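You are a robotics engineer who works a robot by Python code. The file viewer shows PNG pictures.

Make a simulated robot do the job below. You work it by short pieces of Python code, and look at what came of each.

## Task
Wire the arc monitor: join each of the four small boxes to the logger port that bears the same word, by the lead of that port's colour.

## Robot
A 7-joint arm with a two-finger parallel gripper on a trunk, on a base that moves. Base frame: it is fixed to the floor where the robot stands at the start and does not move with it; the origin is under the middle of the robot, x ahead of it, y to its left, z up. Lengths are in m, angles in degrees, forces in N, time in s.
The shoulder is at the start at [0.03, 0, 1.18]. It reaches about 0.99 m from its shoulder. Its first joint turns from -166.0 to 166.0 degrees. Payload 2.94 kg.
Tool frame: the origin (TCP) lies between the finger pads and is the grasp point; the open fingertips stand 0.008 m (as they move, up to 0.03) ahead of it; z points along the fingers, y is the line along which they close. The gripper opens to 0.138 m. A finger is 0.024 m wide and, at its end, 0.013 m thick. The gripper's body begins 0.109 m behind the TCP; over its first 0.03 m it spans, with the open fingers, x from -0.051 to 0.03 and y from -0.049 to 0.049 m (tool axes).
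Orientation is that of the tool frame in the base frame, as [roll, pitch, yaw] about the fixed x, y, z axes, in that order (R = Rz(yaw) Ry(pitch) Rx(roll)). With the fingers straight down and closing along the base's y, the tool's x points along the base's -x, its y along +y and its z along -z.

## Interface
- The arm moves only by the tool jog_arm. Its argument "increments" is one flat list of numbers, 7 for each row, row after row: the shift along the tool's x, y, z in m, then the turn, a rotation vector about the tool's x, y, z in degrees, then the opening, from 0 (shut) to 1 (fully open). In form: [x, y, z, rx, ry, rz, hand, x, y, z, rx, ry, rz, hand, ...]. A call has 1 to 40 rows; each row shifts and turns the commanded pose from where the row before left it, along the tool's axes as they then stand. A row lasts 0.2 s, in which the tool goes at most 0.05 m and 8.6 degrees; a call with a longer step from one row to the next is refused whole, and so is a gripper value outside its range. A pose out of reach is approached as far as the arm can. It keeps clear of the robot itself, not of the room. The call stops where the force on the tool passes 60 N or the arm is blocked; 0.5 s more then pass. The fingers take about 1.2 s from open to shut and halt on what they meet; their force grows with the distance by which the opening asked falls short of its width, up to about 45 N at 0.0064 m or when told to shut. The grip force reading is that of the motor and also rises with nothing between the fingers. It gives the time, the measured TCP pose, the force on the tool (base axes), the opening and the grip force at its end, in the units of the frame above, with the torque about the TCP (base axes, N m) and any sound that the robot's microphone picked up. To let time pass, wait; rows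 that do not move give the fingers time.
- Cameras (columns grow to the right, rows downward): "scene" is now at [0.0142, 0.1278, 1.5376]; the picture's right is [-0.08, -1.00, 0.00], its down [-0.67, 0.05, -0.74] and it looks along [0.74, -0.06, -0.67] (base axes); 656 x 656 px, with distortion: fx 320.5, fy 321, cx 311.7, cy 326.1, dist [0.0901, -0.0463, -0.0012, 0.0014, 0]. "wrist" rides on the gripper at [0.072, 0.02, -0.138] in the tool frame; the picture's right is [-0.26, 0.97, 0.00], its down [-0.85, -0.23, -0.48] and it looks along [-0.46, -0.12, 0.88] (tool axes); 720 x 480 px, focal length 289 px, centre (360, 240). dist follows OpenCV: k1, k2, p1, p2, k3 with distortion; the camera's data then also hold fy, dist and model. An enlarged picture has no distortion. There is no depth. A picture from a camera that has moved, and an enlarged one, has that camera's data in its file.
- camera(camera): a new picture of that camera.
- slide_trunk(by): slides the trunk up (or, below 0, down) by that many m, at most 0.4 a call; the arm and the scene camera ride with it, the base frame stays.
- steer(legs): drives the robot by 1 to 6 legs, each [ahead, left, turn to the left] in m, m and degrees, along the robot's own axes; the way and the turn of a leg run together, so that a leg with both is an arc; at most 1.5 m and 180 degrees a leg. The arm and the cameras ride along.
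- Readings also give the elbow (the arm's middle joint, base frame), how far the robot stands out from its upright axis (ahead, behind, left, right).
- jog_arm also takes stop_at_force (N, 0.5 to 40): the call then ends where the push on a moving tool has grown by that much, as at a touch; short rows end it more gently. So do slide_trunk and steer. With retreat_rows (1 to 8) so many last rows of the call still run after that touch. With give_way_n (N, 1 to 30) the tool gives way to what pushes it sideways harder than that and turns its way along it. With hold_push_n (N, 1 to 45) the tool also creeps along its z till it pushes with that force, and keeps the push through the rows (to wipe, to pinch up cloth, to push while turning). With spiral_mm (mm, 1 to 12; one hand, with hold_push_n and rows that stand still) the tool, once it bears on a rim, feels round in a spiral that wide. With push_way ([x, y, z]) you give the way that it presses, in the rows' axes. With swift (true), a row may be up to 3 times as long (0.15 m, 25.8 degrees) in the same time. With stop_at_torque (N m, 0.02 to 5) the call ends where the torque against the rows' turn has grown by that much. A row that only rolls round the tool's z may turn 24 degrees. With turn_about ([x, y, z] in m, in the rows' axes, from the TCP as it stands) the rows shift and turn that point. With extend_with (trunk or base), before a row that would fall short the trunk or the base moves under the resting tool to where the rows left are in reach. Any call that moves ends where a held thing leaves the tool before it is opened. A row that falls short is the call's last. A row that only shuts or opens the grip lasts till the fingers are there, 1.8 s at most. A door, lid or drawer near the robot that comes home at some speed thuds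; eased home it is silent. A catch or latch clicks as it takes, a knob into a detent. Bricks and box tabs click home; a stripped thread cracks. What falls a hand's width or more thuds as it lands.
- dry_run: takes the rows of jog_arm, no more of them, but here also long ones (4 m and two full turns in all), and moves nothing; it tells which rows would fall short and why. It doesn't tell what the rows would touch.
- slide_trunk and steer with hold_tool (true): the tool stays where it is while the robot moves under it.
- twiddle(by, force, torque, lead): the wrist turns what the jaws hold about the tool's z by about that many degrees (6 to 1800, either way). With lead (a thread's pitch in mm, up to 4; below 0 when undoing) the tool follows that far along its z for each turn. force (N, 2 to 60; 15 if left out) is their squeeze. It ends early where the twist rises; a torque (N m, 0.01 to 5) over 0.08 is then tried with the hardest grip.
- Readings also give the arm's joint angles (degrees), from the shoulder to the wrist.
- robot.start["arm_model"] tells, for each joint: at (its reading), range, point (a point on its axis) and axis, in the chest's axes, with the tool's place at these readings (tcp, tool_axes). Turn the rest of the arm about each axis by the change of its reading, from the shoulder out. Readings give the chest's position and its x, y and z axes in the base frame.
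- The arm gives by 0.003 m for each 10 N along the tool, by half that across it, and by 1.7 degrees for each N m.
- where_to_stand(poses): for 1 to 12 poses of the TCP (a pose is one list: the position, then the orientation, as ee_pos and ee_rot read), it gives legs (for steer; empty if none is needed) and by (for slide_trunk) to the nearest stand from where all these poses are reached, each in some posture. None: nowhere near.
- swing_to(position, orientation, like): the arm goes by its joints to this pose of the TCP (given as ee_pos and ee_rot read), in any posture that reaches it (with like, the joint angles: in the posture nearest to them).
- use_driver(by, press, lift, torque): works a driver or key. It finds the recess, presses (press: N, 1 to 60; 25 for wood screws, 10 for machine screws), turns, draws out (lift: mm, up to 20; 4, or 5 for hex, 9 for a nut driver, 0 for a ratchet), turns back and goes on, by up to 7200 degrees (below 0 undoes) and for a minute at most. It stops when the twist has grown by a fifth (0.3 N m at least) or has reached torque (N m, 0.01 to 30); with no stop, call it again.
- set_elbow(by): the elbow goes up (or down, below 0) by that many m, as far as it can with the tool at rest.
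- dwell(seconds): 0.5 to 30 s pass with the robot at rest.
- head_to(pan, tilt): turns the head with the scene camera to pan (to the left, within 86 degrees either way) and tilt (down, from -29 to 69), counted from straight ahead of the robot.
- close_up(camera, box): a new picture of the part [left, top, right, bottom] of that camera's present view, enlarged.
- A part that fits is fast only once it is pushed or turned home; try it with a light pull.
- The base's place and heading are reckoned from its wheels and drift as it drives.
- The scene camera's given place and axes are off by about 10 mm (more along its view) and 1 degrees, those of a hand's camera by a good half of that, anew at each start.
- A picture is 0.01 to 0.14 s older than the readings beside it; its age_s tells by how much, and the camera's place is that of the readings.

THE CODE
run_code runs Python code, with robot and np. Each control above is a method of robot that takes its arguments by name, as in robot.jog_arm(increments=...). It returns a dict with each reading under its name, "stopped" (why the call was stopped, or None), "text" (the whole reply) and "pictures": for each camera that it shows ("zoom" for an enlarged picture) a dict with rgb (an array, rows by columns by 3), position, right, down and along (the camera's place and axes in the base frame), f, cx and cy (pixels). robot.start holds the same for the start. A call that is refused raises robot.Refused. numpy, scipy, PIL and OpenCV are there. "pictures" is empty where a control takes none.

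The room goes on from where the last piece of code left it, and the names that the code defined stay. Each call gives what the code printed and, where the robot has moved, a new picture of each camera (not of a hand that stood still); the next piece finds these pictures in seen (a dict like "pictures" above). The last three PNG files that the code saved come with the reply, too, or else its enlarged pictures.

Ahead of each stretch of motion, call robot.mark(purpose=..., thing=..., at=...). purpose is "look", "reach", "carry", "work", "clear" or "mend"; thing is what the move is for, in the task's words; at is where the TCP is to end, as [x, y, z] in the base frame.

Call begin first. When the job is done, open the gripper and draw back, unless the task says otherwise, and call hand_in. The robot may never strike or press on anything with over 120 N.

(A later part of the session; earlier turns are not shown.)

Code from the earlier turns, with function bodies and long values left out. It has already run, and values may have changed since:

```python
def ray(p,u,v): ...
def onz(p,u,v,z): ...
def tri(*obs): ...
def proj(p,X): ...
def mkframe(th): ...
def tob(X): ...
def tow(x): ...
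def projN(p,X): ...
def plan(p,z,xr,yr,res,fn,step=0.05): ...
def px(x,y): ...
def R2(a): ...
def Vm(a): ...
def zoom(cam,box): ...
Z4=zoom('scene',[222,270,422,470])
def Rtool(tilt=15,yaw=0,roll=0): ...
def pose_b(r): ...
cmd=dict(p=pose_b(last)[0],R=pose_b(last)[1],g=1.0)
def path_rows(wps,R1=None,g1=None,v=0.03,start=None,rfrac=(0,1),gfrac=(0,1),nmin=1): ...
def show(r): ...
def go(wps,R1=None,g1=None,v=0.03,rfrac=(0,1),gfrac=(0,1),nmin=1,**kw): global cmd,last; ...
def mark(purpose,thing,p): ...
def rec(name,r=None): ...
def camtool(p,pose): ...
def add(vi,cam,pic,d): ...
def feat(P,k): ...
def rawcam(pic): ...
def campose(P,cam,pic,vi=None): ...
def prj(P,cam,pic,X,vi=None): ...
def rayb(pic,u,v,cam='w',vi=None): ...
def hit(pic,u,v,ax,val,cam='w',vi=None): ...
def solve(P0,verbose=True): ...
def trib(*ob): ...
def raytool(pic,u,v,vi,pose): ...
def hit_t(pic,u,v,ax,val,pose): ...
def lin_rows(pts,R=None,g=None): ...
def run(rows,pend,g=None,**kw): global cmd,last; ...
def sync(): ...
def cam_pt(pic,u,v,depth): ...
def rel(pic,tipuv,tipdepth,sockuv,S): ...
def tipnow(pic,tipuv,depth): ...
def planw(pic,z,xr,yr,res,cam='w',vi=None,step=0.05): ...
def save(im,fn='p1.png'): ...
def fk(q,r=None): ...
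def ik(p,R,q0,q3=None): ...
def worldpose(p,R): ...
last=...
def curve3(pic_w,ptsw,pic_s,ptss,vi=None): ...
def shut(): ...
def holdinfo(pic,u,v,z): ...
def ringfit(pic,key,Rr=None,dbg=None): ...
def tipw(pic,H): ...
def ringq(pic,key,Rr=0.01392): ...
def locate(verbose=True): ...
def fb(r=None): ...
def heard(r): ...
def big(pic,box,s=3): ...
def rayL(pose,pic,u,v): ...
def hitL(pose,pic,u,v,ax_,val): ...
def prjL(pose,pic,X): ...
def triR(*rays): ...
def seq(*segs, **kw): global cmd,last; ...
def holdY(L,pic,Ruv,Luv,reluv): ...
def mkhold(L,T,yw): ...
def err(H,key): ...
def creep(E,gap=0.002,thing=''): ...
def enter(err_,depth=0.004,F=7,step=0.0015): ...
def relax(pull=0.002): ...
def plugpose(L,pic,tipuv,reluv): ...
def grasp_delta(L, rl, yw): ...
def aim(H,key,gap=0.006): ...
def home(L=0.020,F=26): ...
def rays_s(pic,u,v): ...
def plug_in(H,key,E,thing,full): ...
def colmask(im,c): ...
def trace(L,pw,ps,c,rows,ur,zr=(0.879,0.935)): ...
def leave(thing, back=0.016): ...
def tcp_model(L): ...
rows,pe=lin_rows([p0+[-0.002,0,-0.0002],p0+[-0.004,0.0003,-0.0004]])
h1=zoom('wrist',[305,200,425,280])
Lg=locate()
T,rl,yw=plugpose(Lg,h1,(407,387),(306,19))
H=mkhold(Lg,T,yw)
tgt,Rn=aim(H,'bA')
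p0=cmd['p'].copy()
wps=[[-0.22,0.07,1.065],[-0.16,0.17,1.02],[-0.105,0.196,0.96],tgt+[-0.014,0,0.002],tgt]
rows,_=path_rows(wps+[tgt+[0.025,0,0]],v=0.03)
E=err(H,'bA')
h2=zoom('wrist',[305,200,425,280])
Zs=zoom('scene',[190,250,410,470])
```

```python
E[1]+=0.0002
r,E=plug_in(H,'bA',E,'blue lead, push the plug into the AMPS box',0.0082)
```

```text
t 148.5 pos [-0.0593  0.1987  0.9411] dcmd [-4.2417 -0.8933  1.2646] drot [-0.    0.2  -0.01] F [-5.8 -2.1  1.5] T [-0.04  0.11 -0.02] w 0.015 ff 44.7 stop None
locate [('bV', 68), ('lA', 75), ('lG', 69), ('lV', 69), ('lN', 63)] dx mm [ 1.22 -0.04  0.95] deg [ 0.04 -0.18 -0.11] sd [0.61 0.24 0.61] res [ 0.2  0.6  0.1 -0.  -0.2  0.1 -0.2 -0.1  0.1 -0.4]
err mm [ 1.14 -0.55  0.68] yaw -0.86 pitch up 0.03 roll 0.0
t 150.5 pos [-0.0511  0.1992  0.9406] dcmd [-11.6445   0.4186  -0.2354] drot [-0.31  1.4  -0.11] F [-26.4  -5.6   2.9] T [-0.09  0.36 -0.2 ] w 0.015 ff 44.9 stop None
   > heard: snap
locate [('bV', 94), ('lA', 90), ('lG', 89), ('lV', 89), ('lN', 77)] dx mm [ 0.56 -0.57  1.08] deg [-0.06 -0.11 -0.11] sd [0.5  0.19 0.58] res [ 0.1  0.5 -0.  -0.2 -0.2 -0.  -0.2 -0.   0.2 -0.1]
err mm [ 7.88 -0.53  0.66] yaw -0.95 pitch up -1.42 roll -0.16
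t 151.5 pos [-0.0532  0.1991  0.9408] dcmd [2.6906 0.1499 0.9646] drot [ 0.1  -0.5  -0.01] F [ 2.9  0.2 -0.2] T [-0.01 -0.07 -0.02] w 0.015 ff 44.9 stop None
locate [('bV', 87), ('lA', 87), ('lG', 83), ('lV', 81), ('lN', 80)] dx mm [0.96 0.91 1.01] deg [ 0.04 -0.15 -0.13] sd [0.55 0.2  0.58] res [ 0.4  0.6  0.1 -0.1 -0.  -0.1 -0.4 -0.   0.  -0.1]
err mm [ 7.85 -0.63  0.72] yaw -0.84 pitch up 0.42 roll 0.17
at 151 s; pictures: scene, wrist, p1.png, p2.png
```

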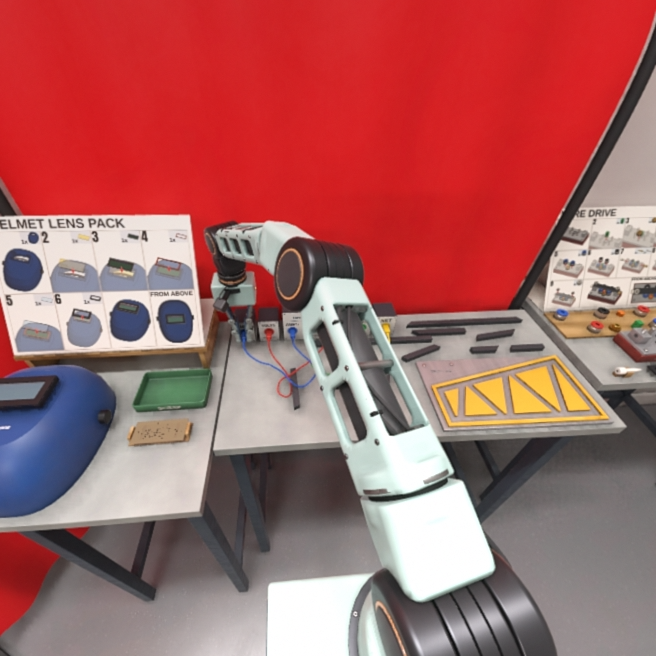

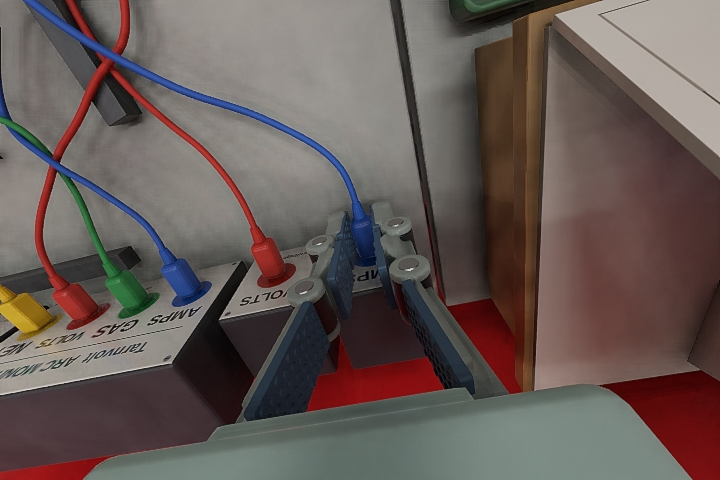

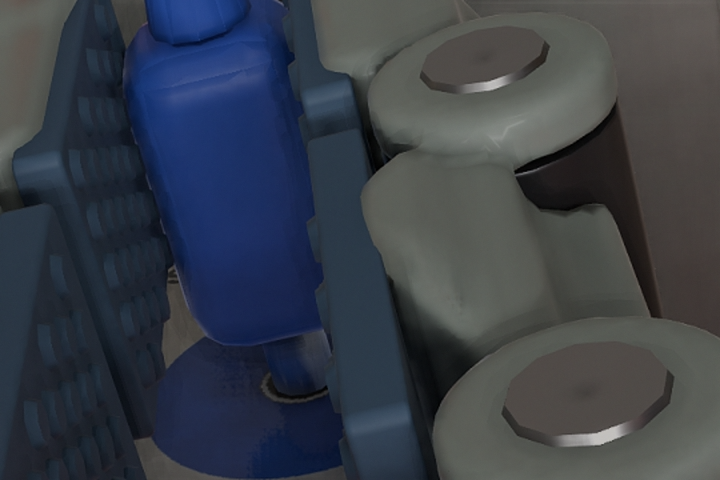

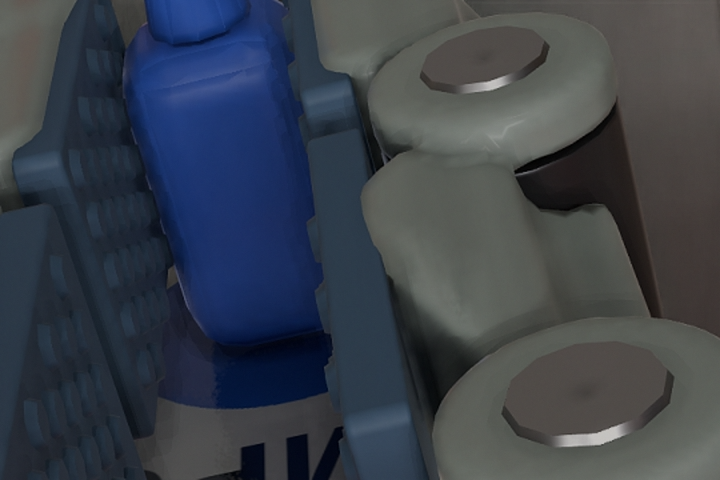

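```python
p0=cmd['p'].copy();end=np.array([-0.27,-0.07,1.09])
mark('clear','blue lead, plug in the AMPS box',end)
r=seq(dict(grip=0.025/0.138),dict(wps=[p0+[-0.002,0,0.02],p0+[-0.012,-0.004,0.05],[-0.15,0.12,1.05],end],g1=1.0,gfrac=(0.45,0.95),v=0.035))
Zs=zoom('scene',[222,270,422,470]);Za=zoom('scene',[226,285,326,385]);Zb=zoom('scene',[310,285,410,385])
```

```text
t 155.5 pos [-0.2697 -0.0697  1.0912] dcmd [0.2526 0.3106 1.2   ] drot [ 0.1  -0.2   0.09] F [0.  0.4 0. ] T [-0.   -0.02  0.04] w 0.138 ff 0.1 stop None
at 156 s; pictures: scene, wrist, 603_zoom.png, 604_zoom.png, 605_zoom.png
```

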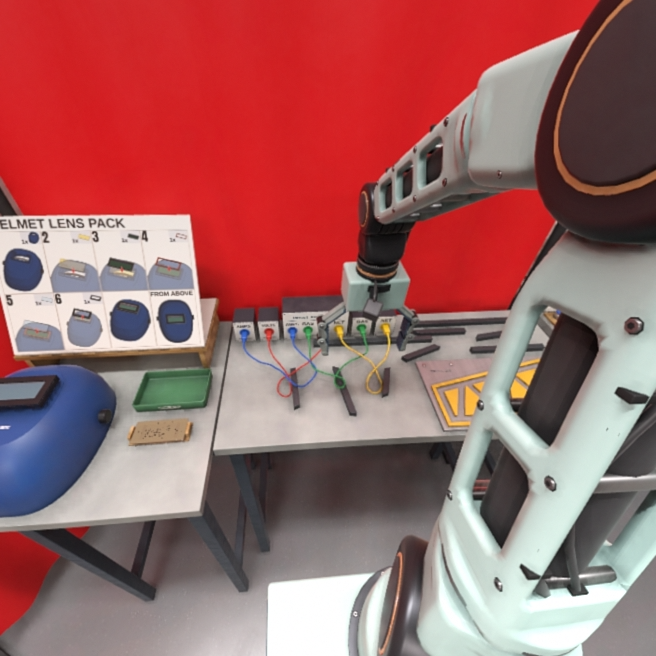

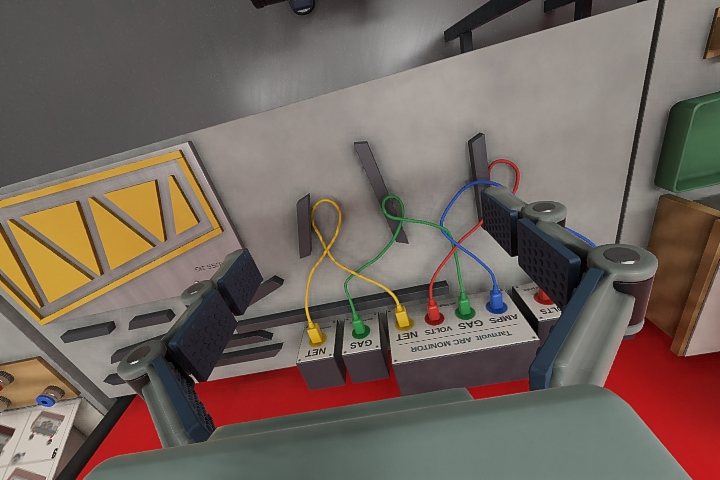

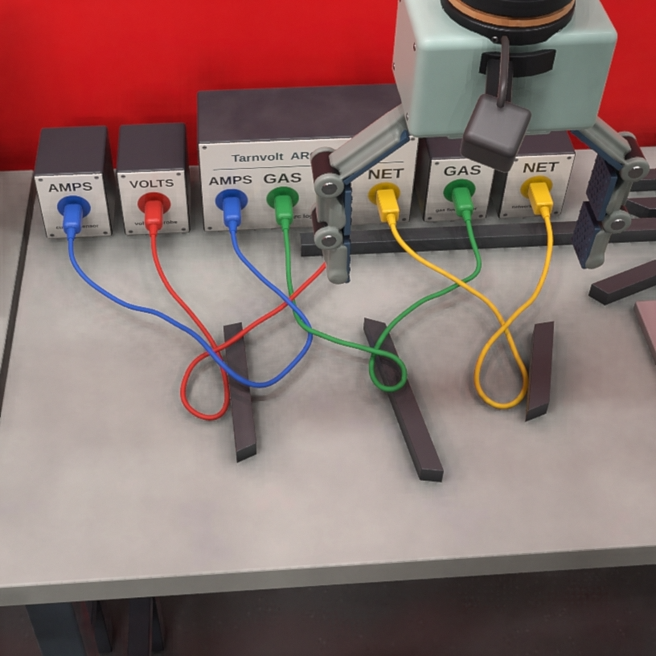

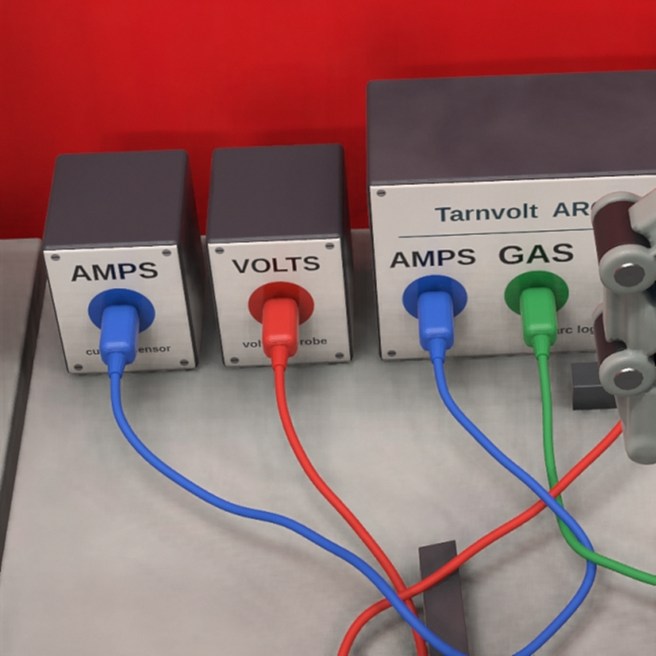

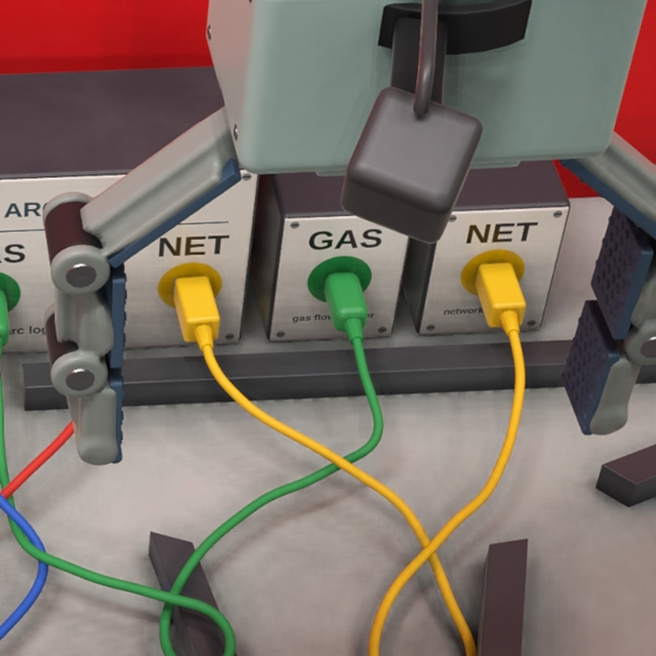

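```python
wa=zoom('wrist',[290,275,425,365]);wb=zoom('wrist',[410,255,560,355])
save(wa['rgb'],'p1.png');save(wb['rgb'],'p2.png')
save(((Z4['rgb'].astype(int)+Zs['rgb'].astype(int))//2).astype(np.uint8),'p3.png')
```

```text
at 156 s; pictures: p1.png, p2.png, p3.png
```

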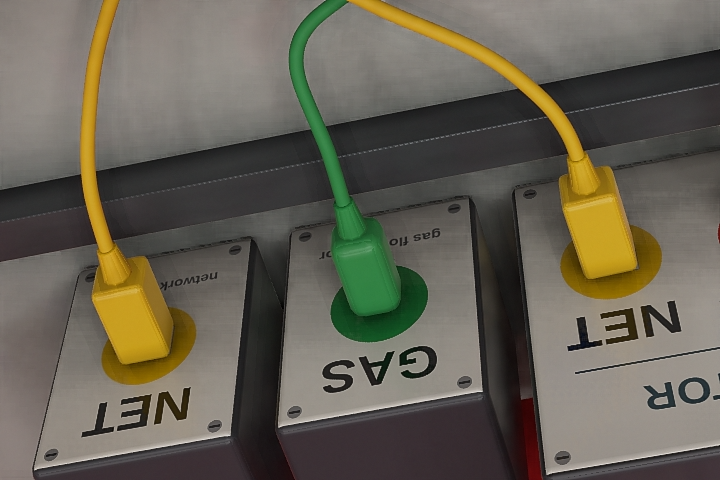

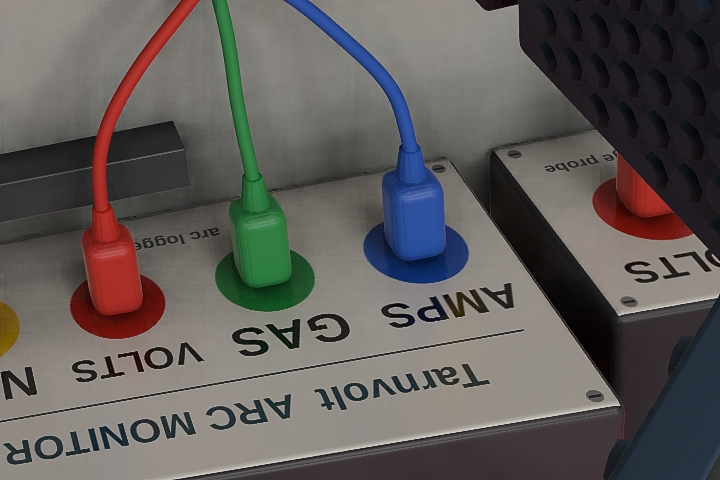

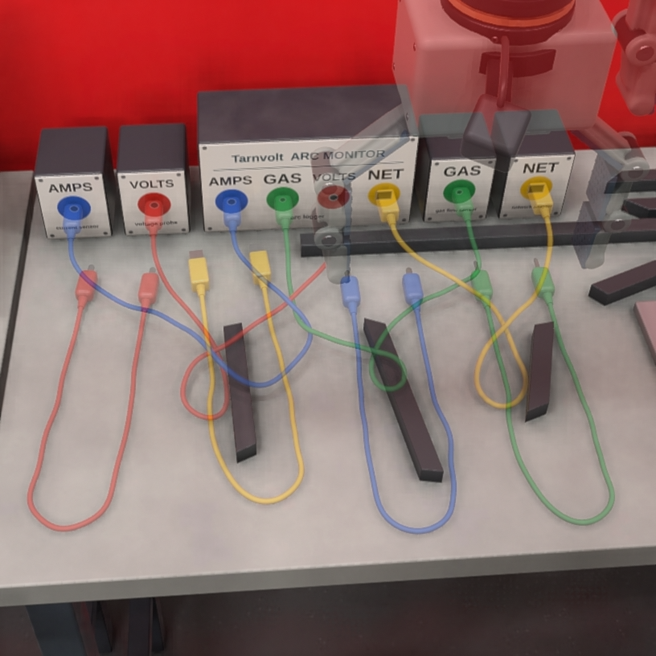

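Request:
hand_in()

```text
Handed in.
```

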